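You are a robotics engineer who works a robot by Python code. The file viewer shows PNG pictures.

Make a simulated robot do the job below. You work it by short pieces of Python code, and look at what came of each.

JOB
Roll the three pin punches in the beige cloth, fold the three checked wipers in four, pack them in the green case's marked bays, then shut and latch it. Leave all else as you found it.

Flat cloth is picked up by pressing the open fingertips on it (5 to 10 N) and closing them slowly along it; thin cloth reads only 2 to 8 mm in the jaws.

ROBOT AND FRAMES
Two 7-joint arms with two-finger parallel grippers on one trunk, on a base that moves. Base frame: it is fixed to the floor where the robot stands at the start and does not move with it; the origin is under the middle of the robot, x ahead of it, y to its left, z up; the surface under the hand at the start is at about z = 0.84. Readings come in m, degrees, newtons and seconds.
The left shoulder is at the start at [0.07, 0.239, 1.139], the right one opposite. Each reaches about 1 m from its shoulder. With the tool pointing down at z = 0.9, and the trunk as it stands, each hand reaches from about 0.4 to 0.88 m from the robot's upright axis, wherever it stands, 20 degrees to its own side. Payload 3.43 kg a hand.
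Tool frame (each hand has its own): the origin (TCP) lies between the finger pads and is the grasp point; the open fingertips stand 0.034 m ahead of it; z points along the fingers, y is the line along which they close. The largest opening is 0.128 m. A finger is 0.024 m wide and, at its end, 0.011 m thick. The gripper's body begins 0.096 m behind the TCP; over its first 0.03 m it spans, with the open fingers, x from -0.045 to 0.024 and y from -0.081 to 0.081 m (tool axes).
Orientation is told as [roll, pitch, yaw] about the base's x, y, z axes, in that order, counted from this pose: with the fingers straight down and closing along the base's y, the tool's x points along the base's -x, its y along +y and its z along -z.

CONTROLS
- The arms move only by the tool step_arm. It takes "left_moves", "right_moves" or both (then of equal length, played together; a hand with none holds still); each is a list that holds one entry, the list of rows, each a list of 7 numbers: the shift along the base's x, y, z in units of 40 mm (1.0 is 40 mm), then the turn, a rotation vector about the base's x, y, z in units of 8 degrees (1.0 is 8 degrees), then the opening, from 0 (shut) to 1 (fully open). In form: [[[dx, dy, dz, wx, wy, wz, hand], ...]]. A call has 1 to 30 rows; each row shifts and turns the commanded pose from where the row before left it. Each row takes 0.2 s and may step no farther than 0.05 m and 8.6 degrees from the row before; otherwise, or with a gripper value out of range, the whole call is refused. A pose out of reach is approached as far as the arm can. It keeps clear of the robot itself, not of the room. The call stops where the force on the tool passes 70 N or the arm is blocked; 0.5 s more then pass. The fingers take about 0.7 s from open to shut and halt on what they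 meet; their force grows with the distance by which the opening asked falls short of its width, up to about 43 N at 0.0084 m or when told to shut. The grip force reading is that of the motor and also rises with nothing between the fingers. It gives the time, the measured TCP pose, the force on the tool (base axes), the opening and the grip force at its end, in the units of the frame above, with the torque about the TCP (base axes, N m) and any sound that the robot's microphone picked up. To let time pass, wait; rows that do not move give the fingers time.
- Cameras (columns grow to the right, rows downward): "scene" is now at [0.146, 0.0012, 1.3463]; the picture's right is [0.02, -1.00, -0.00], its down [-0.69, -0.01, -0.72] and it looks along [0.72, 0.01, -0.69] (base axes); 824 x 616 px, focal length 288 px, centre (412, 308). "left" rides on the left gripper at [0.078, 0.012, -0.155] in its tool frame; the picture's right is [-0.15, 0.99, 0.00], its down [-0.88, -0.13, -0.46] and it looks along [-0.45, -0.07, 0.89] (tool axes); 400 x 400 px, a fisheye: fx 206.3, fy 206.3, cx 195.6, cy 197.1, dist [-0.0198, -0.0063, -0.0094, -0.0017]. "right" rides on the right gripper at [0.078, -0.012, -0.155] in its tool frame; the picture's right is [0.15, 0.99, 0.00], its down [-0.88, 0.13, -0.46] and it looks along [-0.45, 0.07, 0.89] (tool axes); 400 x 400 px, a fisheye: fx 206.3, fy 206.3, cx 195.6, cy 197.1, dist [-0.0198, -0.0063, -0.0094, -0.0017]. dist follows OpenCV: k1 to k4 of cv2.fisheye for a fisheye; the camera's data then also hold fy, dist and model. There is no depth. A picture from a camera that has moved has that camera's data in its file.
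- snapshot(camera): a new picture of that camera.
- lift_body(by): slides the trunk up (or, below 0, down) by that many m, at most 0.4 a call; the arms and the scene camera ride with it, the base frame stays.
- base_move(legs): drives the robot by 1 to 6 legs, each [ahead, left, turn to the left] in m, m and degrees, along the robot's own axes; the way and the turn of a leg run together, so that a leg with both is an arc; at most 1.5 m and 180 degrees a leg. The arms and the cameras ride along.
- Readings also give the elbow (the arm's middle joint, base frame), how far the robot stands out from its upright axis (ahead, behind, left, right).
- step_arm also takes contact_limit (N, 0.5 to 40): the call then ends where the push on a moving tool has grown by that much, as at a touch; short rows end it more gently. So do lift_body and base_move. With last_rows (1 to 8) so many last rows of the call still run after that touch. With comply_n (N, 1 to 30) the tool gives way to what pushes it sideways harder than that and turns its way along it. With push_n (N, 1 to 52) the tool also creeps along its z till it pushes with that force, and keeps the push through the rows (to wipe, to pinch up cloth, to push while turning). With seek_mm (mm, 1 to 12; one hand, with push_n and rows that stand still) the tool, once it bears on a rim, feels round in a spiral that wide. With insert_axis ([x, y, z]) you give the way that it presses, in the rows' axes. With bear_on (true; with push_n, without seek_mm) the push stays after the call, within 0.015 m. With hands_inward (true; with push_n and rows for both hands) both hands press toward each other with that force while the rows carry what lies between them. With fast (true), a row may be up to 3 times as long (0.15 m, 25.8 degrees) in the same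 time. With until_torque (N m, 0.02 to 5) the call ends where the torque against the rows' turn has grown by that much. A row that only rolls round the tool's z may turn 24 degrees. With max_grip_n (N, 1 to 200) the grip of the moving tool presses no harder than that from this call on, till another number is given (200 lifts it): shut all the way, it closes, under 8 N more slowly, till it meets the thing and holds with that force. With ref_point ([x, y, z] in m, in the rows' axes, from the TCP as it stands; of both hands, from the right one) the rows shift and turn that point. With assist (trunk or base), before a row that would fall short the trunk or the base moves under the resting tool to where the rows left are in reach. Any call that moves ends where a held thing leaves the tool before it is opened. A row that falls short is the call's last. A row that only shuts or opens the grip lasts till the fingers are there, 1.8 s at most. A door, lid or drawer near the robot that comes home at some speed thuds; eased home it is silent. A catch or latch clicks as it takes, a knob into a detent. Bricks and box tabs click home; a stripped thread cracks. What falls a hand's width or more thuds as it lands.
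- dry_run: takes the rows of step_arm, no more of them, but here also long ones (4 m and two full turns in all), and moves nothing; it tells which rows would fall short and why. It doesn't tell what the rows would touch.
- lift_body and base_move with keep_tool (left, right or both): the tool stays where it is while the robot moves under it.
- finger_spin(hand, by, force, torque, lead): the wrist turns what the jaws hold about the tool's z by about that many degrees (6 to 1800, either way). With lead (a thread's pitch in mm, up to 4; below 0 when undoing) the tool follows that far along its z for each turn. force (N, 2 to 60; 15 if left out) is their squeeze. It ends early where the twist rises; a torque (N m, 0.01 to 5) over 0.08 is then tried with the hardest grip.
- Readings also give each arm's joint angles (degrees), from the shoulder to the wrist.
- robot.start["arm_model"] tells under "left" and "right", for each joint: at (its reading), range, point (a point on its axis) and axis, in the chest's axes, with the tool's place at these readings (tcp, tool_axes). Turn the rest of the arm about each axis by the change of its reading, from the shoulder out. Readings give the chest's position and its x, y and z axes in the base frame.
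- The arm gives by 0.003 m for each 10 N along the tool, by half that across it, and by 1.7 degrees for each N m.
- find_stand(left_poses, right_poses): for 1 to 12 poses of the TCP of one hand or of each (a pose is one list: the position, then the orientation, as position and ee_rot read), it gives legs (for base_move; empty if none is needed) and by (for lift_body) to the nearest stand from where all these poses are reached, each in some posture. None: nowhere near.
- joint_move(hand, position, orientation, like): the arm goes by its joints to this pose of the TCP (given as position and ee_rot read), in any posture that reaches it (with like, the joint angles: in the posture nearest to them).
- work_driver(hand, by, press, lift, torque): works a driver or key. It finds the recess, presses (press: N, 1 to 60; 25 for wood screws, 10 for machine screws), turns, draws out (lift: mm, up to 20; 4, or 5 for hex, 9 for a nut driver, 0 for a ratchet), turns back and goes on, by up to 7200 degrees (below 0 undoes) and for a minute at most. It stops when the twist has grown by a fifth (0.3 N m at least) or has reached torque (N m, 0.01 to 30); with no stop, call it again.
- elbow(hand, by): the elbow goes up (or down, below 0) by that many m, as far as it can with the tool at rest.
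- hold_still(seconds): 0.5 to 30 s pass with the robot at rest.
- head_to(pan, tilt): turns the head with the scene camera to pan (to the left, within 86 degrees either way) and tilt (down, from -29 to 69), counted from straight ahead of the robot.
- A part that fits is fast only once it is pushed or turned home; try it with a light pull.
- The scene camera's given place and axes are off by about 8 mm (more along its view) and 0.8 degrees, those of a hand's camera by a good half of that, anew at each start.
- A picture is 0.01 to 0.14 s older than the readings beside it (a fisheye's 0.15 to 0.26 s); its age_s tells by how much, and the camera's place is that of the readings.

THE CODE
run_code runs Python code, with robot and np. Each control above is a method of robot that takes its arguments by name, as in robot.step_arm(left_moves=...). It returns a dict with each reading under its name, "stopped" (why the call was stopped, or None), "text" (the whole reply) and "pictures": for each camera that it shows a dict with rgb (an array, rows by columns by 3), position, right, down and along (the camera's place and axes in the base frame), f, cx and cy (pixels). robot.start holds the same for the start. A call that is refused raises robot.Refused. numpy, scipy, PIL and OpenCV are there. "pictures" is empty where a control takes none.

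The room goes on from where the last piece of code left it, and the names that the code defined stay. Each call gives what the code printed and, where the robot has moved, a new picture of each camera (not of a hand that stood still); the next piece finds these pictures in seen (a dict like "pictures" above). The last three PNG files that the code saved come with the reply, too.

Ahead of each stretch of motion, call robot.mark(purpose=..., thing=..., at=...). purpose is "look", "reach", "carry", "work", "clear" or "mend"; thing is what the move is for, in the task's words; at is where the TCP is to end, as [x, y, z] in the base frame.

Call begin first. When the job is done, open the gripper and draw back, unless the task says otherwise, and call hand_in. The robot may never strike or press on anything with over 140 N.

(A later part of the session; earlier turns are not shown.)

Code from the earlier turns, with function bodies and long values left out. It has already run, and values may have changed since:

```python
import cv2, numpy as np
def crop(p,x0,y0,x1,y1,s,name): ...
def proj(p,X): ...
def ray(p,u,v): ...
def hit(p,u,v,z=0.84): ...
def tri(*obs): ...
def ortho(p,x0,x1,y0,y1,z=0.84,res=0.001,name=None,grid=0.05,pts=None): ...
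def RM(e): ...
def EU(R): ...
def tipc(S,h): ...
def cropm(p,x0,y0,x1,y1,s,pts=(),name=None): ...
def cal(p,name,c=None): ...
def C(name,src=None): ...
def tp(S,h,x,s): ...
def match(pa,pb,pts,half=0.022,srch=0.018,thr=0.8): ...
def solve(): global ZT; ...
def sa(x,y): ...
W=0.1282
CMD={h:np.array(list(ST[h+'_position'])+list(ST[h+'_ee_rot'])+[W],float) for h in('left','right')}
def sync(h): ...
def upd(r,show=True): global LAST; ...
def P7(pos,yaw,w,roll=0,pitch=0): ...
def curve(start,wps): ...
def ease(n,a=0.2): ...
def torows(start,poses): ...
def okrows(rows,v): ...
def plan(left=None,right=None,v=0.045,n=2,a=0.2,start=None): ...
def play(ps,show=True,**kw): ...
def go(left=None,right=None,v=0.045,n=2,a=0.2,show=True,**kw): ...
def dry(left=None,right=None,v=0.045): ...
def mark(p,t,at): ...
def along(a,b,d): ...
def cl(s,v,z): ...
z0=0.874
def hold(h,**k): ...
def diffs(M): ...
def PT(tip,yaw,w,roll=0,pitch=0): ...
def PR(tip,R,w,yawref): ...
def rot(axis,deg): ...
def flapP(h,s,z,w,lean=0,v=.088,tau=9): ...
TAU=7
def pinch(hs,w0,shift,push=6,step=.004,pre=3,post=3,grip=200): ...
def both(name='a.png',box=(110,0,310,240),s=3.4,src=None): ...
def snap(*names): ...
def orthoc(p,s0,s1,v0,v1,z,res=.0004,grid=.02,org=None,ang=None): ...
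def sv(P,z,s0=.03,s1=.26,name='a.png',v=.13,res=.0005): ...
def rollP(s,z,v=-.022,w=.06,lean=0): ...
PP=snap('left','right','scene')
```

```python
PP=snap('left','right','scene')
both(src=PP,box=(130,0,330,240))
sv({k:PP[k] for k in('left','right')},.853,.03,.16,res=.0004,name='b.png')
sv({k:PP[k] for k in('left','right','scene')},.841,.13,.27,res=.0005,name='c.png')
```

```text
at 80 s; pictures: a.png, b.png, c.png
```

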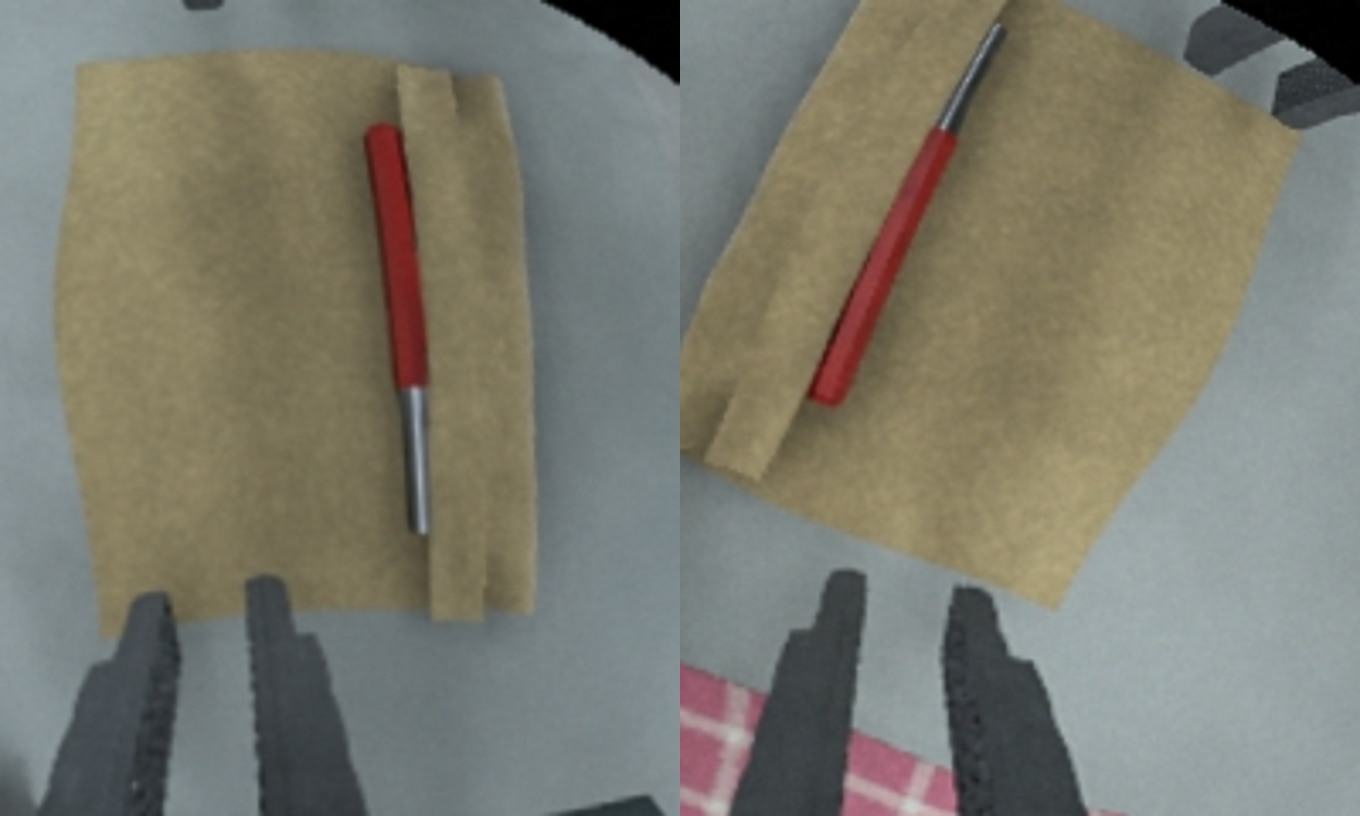

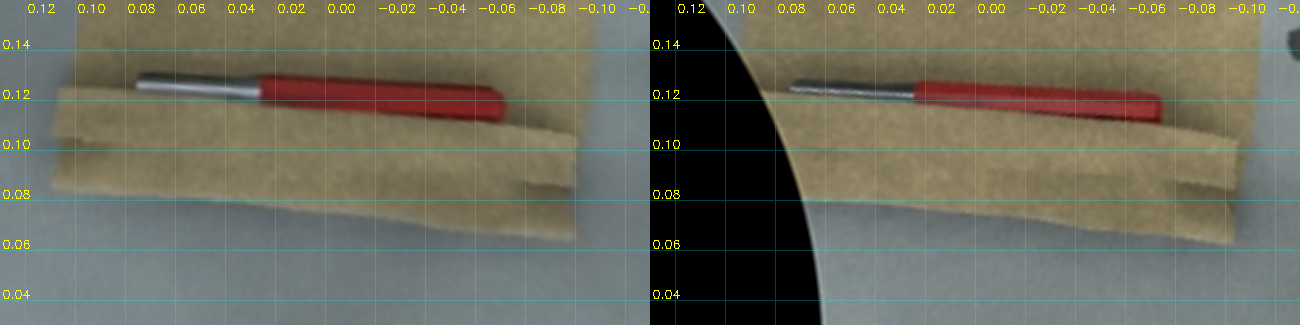

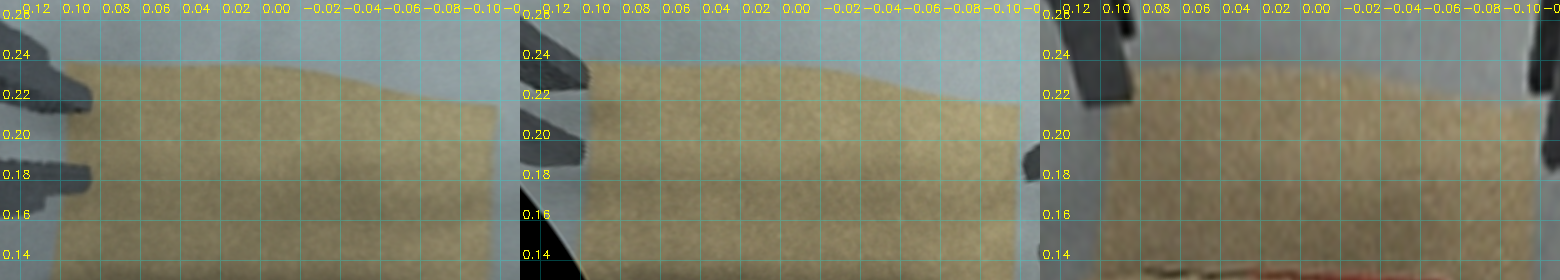

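```python
O=cl(.229,-.009,0)[:2];CY=-10.0;U=np.array([np.cos(np.radians(CY)),np.sin(np.radians(CY))]);V=np.array([-U[1],U[0]])
sv({k:PP[k] for k in('left','right')},.841,-.2,.03,res=.0004,name='c.png')
dry(**{h:[flapP(h,-.013,.865,.018,tau=TAU),flapP(h,-.013,.844,.018,tau=TAU),flapP(h,-.1,.90,0,tau=TAU),flapP(h,-.18,.845,0,tau=TAU),flapP(h,-.23,.845,0,5,tau=TAU)] for h in CMD})
```

```text
every row is in reach
at 80 s; pictures: scene, c.png
```

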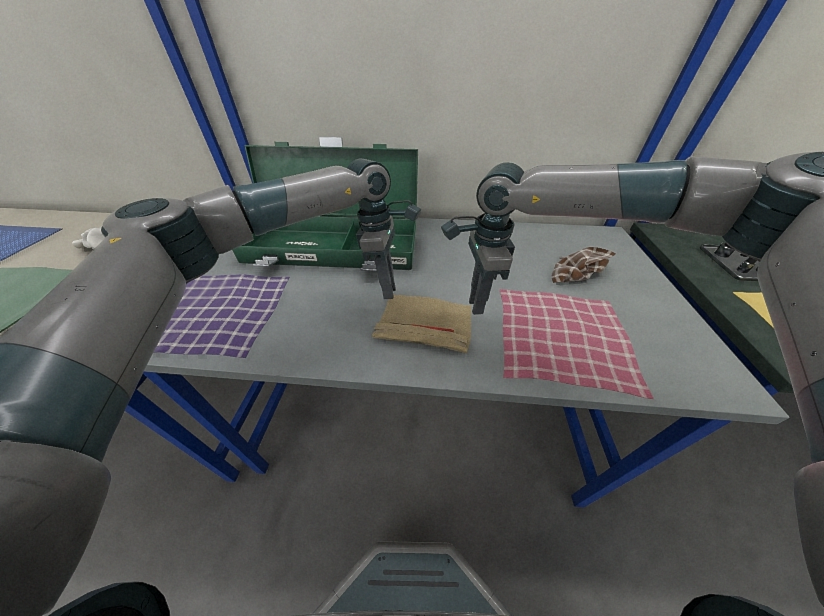

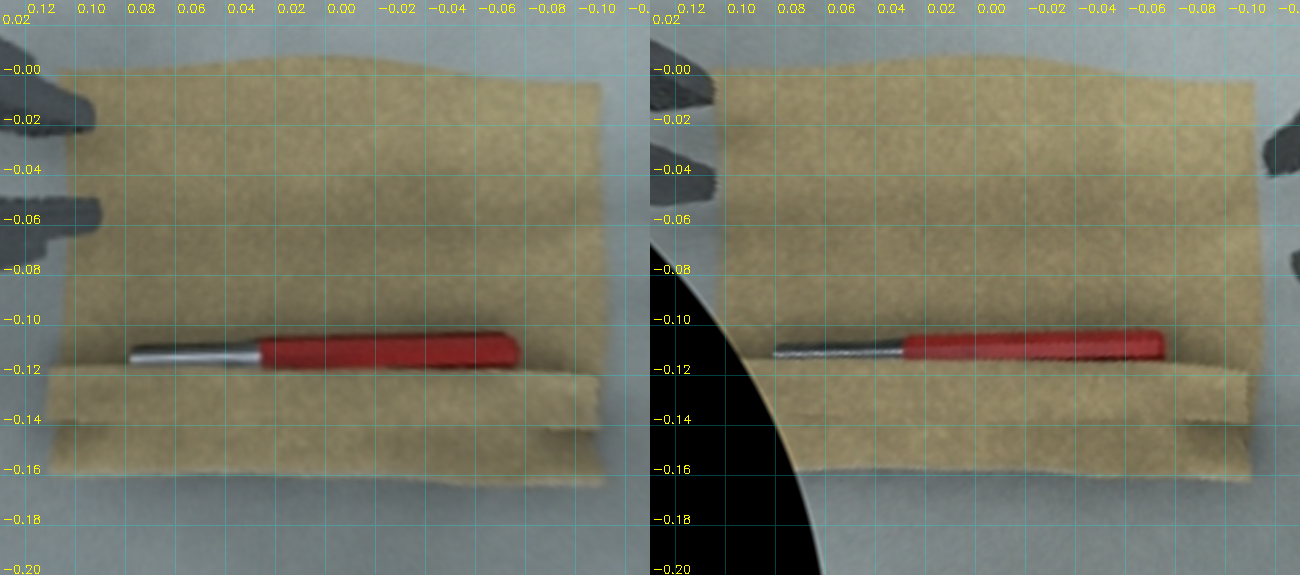

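```python
E=dict(left=.002,right=-.003)
mark('reach','beige cloth',cl(-.015,-.088,z0))
go(**{h:[flapP(h,E[h]-.015,.862,.018,tau=TAU),flapP(h,E[h]-.014,.8445,.018,tau=TAU)] for h in CMD},v=.025,show=False)
mark('work','beige cloth',cl(-.025,-.088,z0))
r_=pinch(['left','right'],.018,[*(-U*.008),0])
PP=snap('left','right');both(src=PP)
```

```text
t 84.3 stopped: None | base [-0.1292, -0.1165, -0.2] chest z 1.14
  l [0.5675, -0.0514, 0.8765] [-0.4, 7.2, 80.4] w 0.0018 gf 31.3 F [1.9, -0.1, 6.4] j [87, 20, -89, 76, -88, 84, -44]
  r [0.5297, -0.2316, 0.8764] [-0.2, 7.3, -99.7] w 0.0014 gf 31.4 F [0.6, 0.0, 5.4] j [96, 29, -104, 90, -82, 72, -21]
  > left joints allow a turn about the tool's z of: [120.0, -220.0]
  > right joints allow a turn about the tool's z of: [210.0, -150.0]
at 84 s; pictures: scene, right, left, a.png
```

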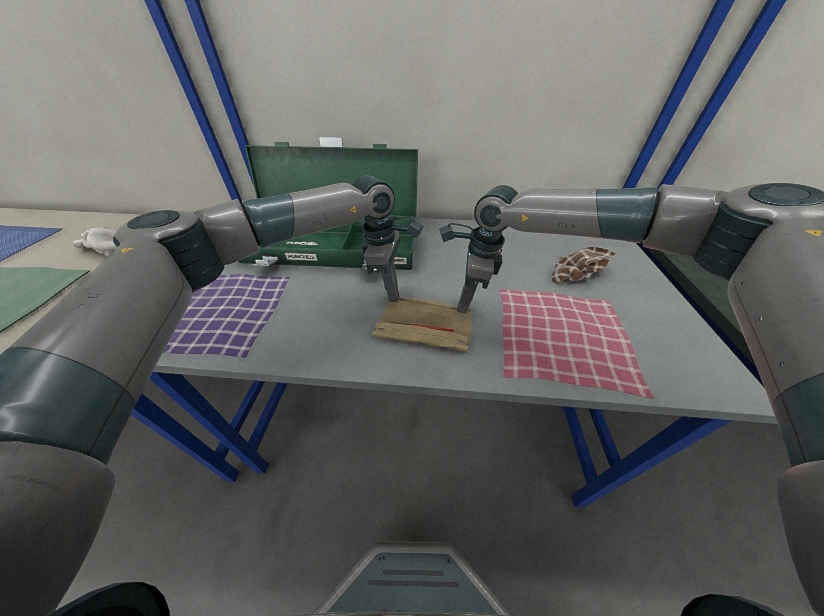

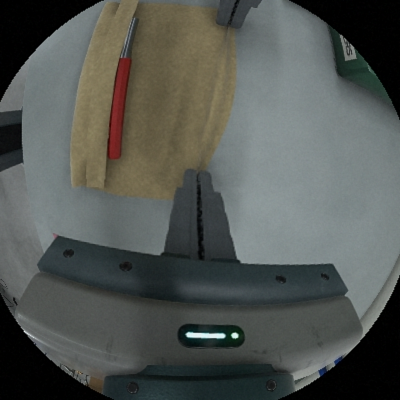

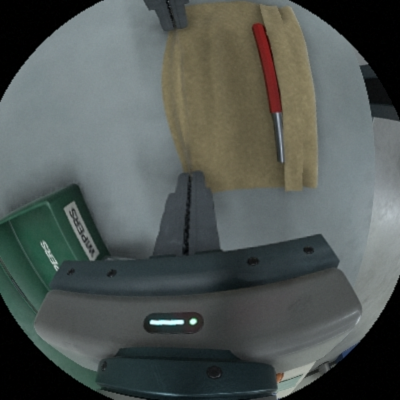

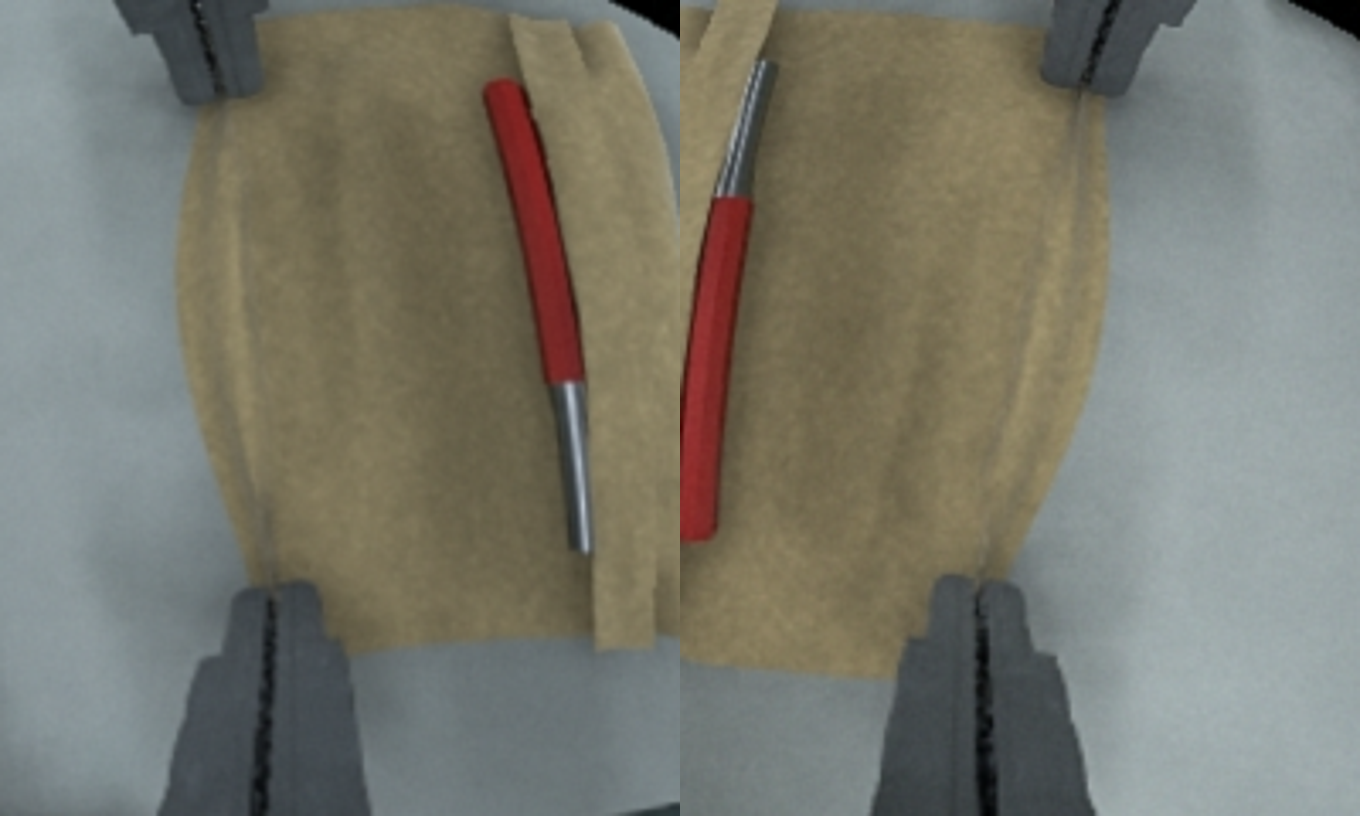

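```python
mark('work','beige cloth',cl(-.178,-.088,.885))
r_=go(**{h:[flapP(h,E[h]/2+s_,.841+z_,0,tau=TAU) for s_,z_ in[(-.026,.018),(-.055,.055),(-.11,.07),(-.16,.045),(-.178,.012)]] for h in CMD},v=.02)
PP=snap('left','right','scene');both(src=PP,box=(90,0,290,240));cropm(PP['scene'],350,270,500,390,7,name='b.png')
sv({k:PP[k] for k in('left','right')},.853,-.22,-.08,res=.0004,name='c.png')
```

```text
t 87.6 stopped: None | base [-0.1292, -0.1165, -0.2] chest z 1.1403
  l [0.4109, -0.0233, 0.8835] [0.5, 7.4, 80.0] w 0.0018 gf 31.2 F [0.8, 0.0, 0.0] j [87, 33, -90, 112, -90, 83, -22]
  r [0.3769, -0.2046, 0.884] [-0.3, 7.2, -100.2] w 0.0014 gf 31.5 F [-1.0, 0.2, -0.4] j [99, 33, -104, 120, -89, 71, 6]
  > left joints allow a turn about the tool's z of: [150.0, -190.0]
  > right joints allow a turn about the tool's z of: [160.0, -170.0]
  ! left off by [-0.0009  0.0001 -0.0032] 0.6
at 88 s; pictures: scene, right, left, a.png, b.png, c.png
```

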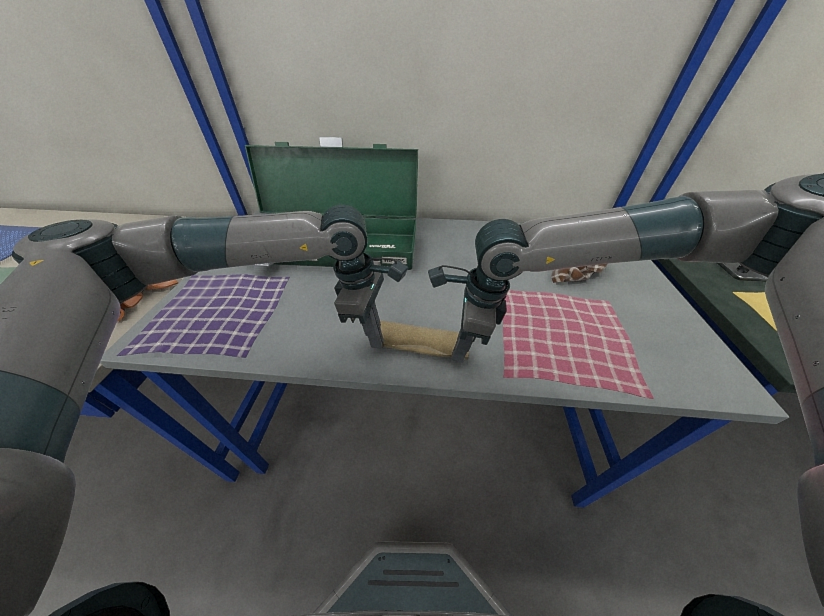

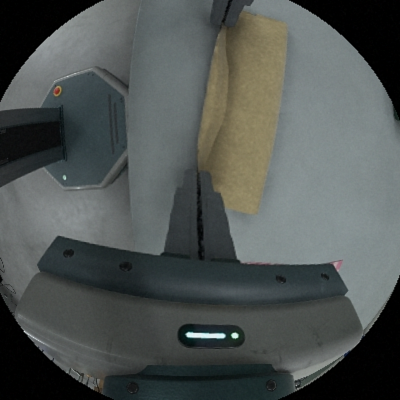

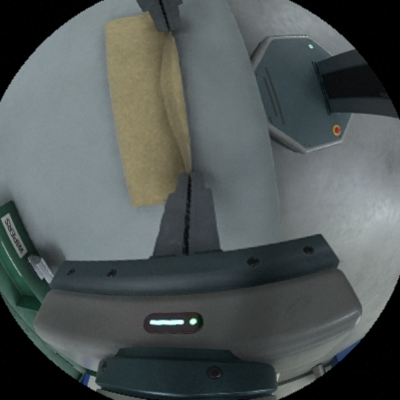

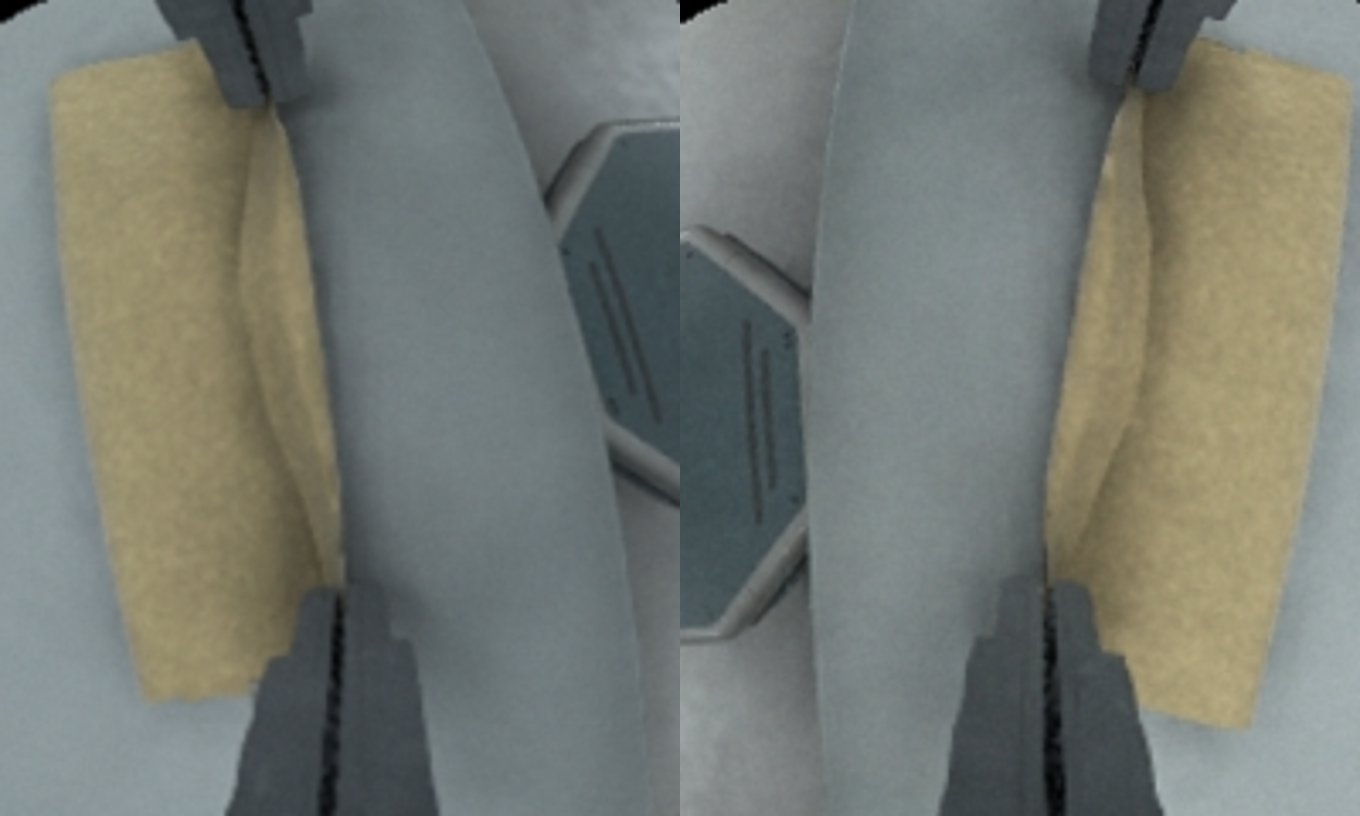

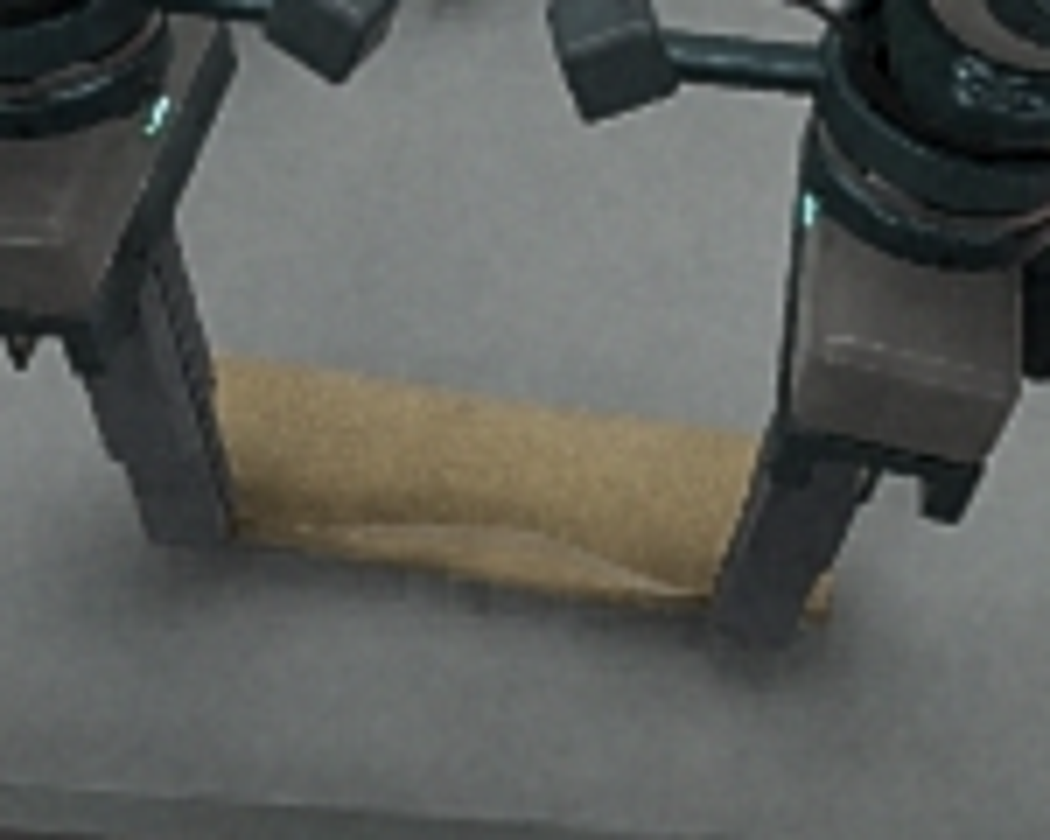

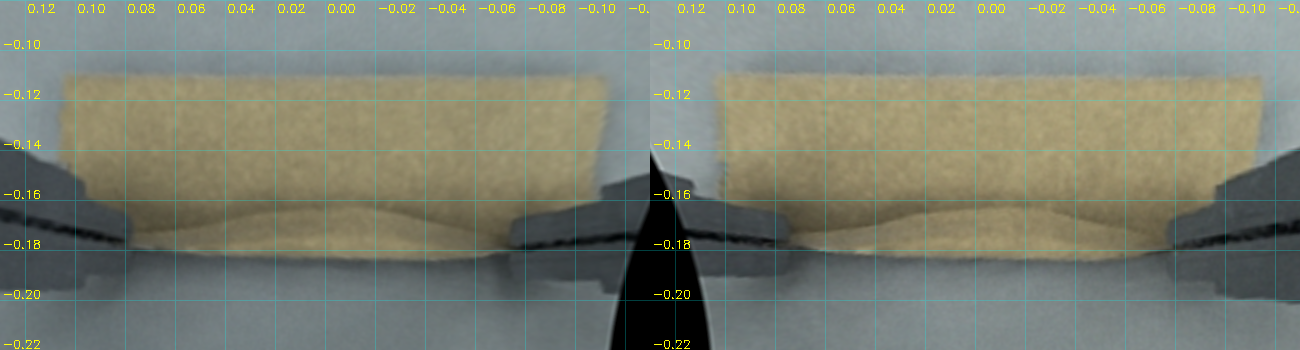

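```python
go(**{h:[flapP(h,E[h]/2-.186,.850,0,tau=TAU),flapP(h,E[h]/2-.190,.8465,0,tau=TAU)] for h in CMD},v=.005,show=False)
def rel(d,w,rv=(0,0,0)): return [float(d[0]/.04),float(d[1]/.04),float((d[2] if len(d)>2 else 0)/.04),*[float(x/8) for x in rv],float(w/W)]
rows=[rel(-U*.004,.008),rel(-U*.004,.016),rel(-U*.002,.02),rel([0,0],.02),rel([0,0],.02)]+[rel(-U*.005,.02)]*7
upd(robot.step_arm(left_moves=[rows],right_moves=[rows],push_n=2))
for h in CMD: sync(h);CMD[h][6]=.02
PP=snap('left','right','scene');both(src=PP,box=(90,0,290,240));cropm(PP['scene'],350,270,500,390,7,name='b.png')
sv({k:PP[k] for k in('left','right')},.848,-.25,-.08,res=.0004,name='c.png')
```

```text
t 94.6 stopped: None | base [-0.1292, -0.1165, -0.2] chest z 1.1396
  l [0.3544, -0.0132, 0.877] [0.3, 7.4, 79.9] w 0.0198 gf 0.4 F [1.4, 0.1, 1.8] j [86, 36, -90, 122, -92, 83, -14]
  r [0.3207, -0.1943, 0.8768] [-0.1, 6.8, -100.2] w 0.0205 gf 0.1 F [-0.1, 0.0, 1.6] j [99, 32, -105, 129, -93, 71, 17]
  > left joints allow a turn about the tool's z of: [150.0, -180.0]
  > right joints allow a turn about the tool's z of: [150.0, -190.0]
at 95 s; pictures: scene, right, left, a.png, b.png, c.png
```

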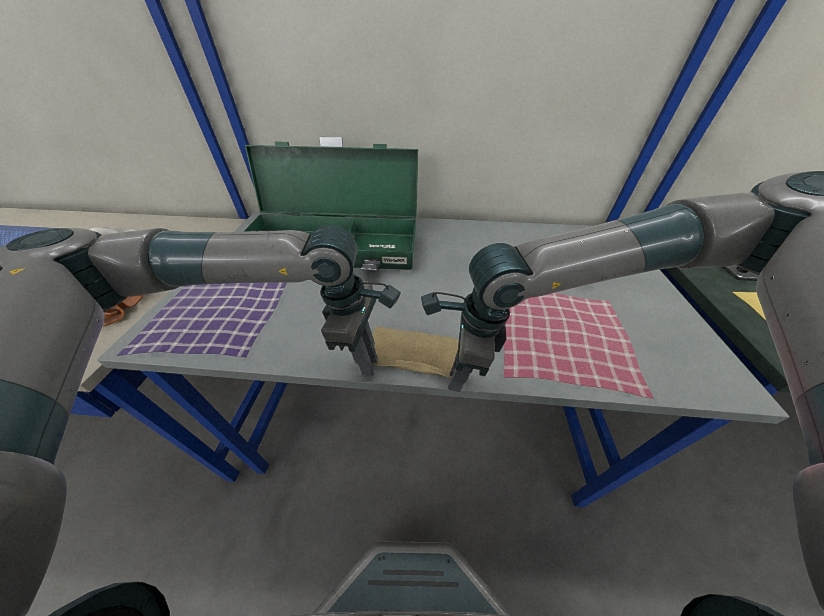

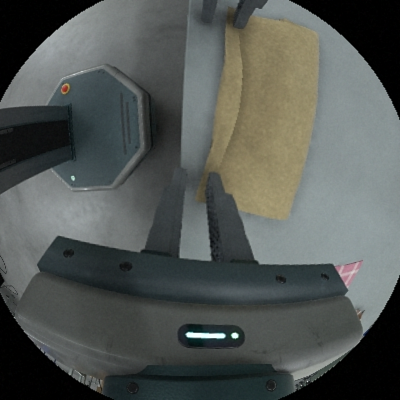

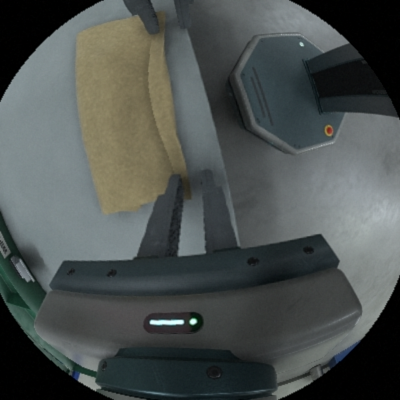

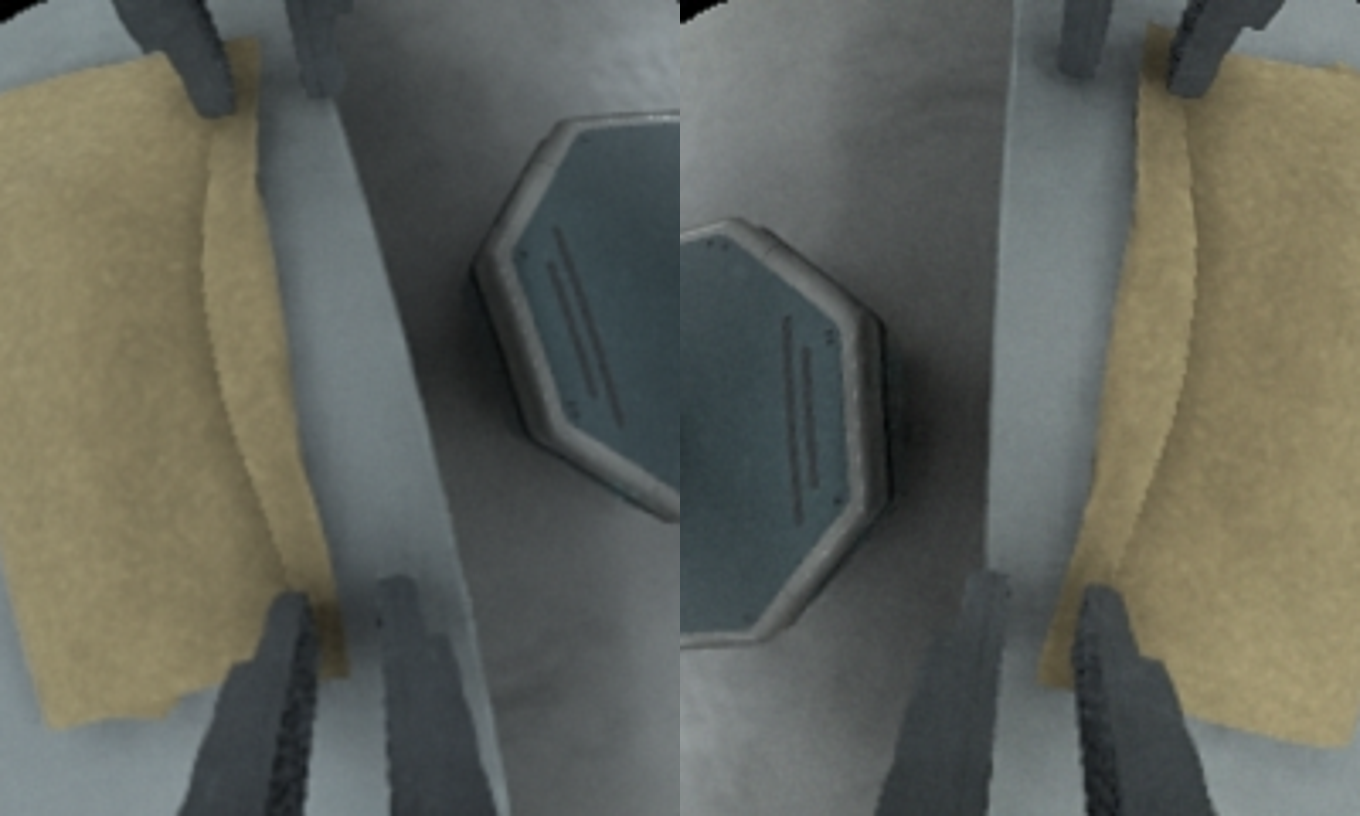

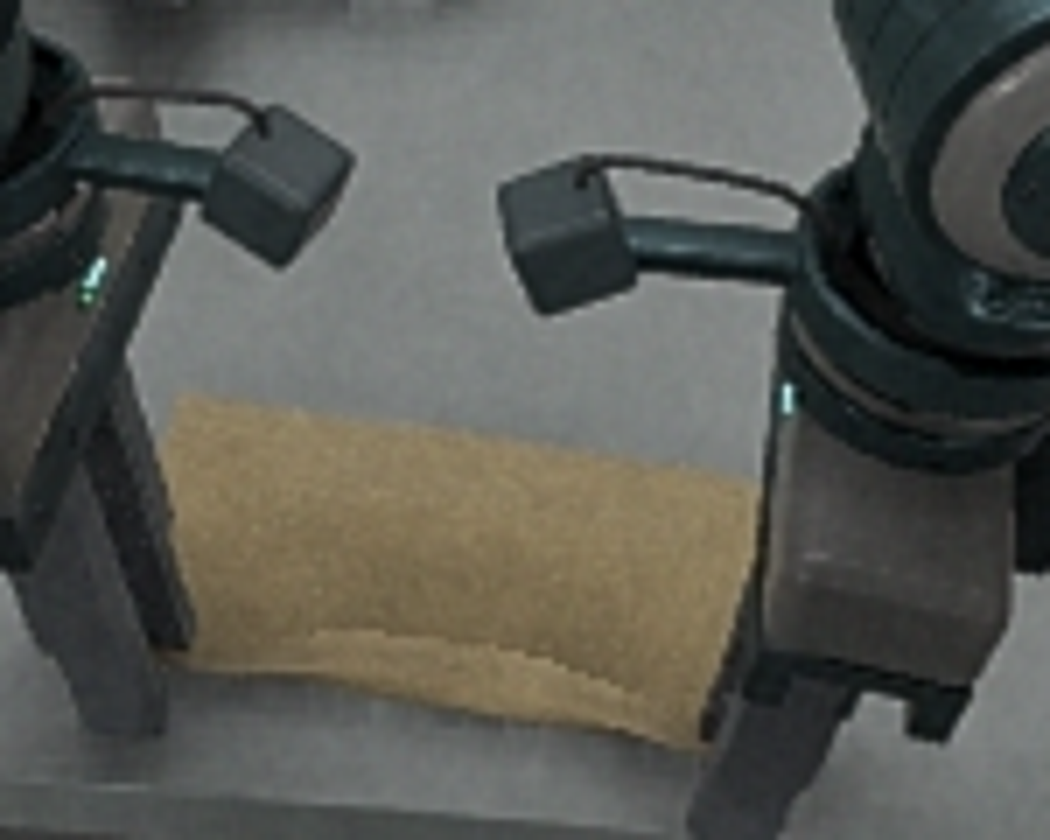

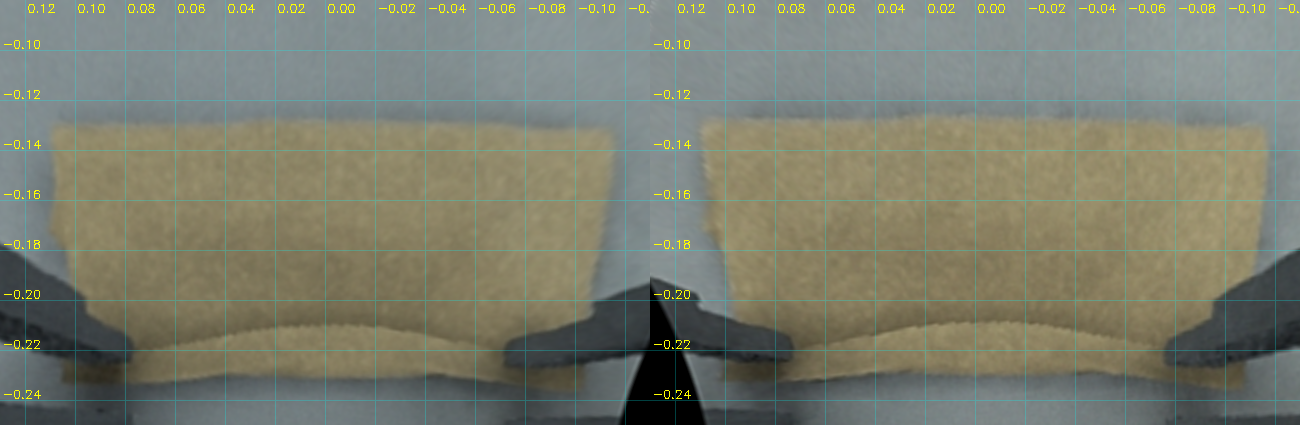

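```python
mark('clear','beige cloth',cl(-.2,-.05,.92))
go(left=[hold('left',dz=.025),P7([.38,.10,.935],82,.02,pitch=3),P7([.40,.16,.94],84,.02)],
   right=[hold('right',dz=.025,dyaw=3),PR(cl(-.205,-.05,.885),RM([0,0,-55]),.05,-55),rollP(-.19,.88,v=-.005,w=.07)],v=.03)
PP=snap('left','right','scene');cropm(PP['right'],70,80,330,270,5,name='a.png');cropm(PP['scene'],350,270,500,390,7,name='b.png')
sv({k:PP[k] for k in('scene','right')},.848,-.25,-.08,res=.0004,name='c.png')
```

```text
t 99.0 stopped: None | base [-0.1292, -0.1165, -0.2] chest z 1.1403
  l [0.3999, 0.1593, 0.9389] [0.0, -0.1, 83.8] w 0.0198 gf 0.1 F [0.6, -0.7, -0.3] j [93, 53, -88, 118, -86, 93, -32]
  r [0.3825, -0.1165, 0.9127] [-0.3, 0.3, -9.9] w 0.0691 gf 0.0 F [-0.6, -0.4, 0.2] j [100, 17, -100, 110, -84, 80, -79]
  > left joints allow a turn about the tool's z of: [140.0, -200.0]
  > right joints allow a turn about the tool's z of: [280.0, -90.0]
at 99 s; pictures: scene, right, left, a.png, b.png, c.png
```

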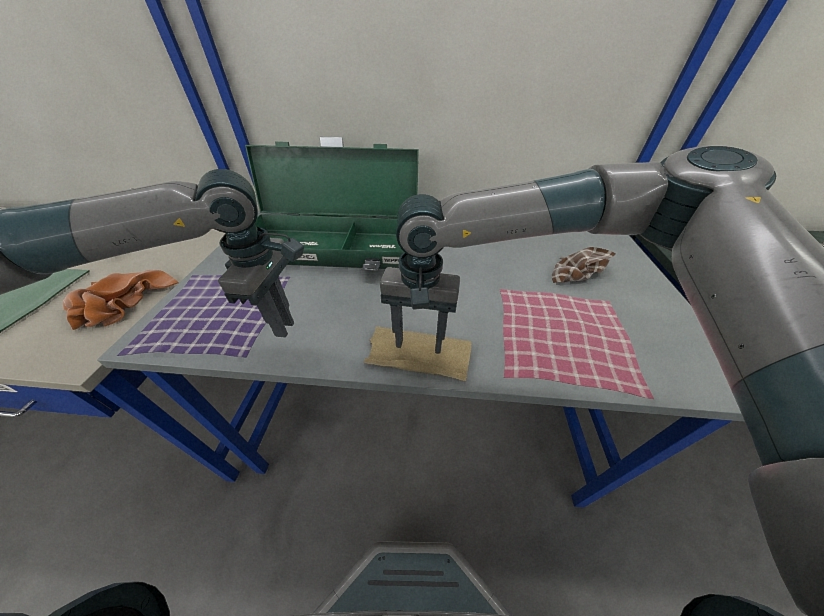

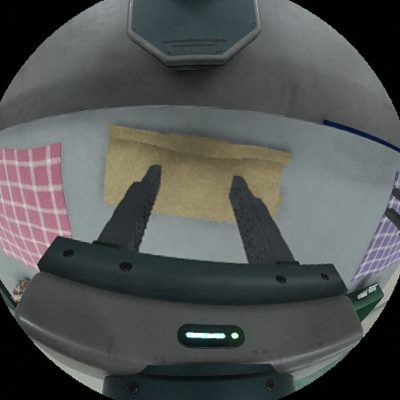

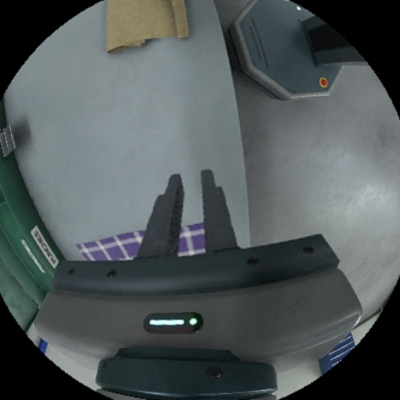

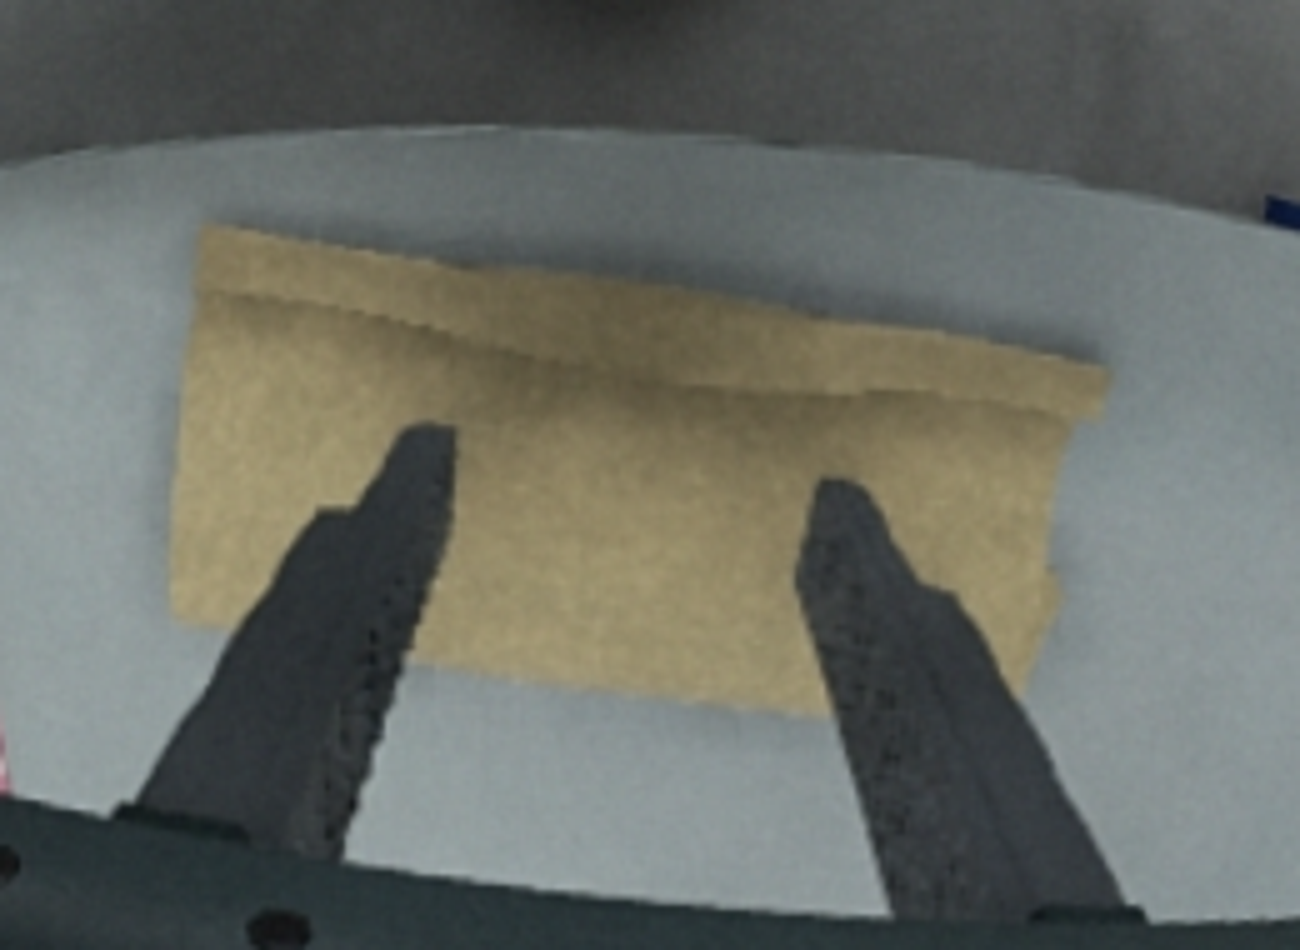

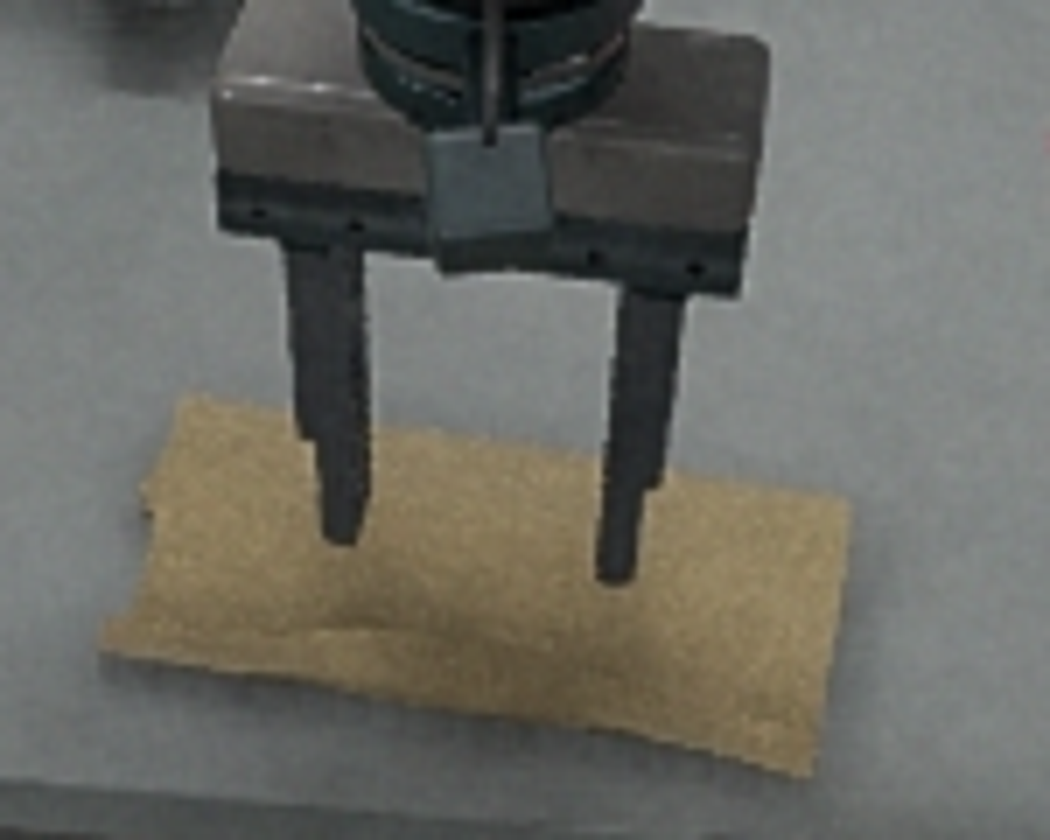

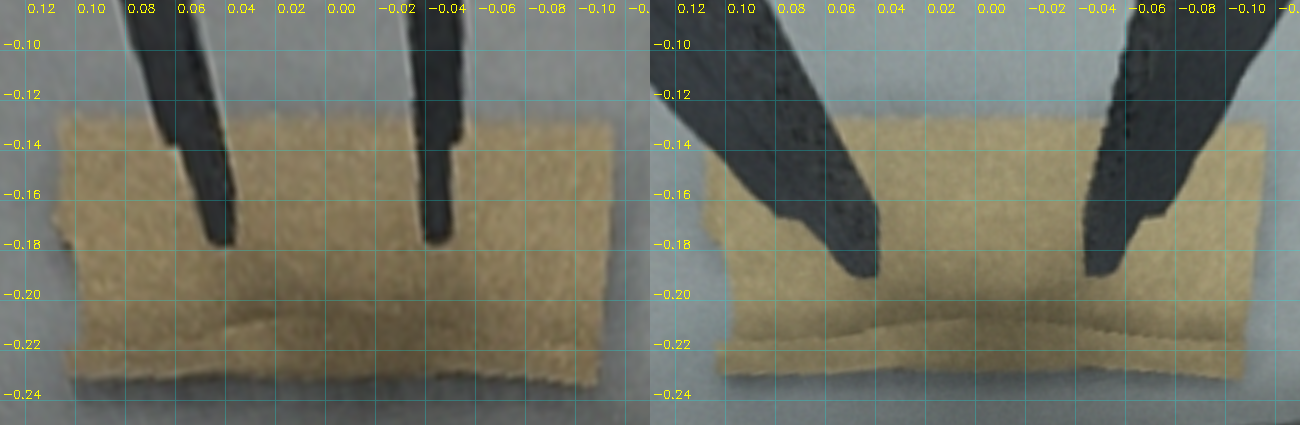

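```python
def skimP(s_,z_,lean=-15,w=.045,v=0):
    R=rot(V,lean)@RM([0,0,CY]); return PR(cl(s_,v,z_)-R[:,0]*.012,R,w,CY)
mark('work','beige cloth',skimP(-.25,.843))
r_=go(right=[skimP(-.198,.858),skimP(-.201,.8455),skimP(-.210,.8435),skimP(-.225,.843),skimP(-.262,.843),skimP(-.27,.87,-8)],v=.007)
PP=snap('left','right','scene');cropm(PP['right'],70,100,330,290,5,name='a.png');cropm(PP['scene'],350,280,500,400,7,name='b.png')
sv({k:PP[k] for k in('scene','right')},.843,-.28,-.1,res=.0004,name='c.png')
```

```text
t 107.8 stopped: None | base [-0.1292, -0.1165, -0.2] chest z 1.1396
  l [0.3998, 0.1593, 0.9388] [0.0, -0.1, 83.8] w 0.0198 gf 0.1 F [0.4, -0.7, 0.1] j [93, 53, -88, 118, -86, 93, -32]
  r [0.3115, -0.0991, 0.9051] [-0.3, -8.0, -9.9] w 0.0454 gf 0.0 F [0.7, 0.5, 0.0] j [101, 12, -101, 124, -93, 81, -58]
  > right joints allow a turn about the tool's z of: [230.0, -110.0]
at 108 s; pictures: scene, right, a.png, b.png, c.png
```

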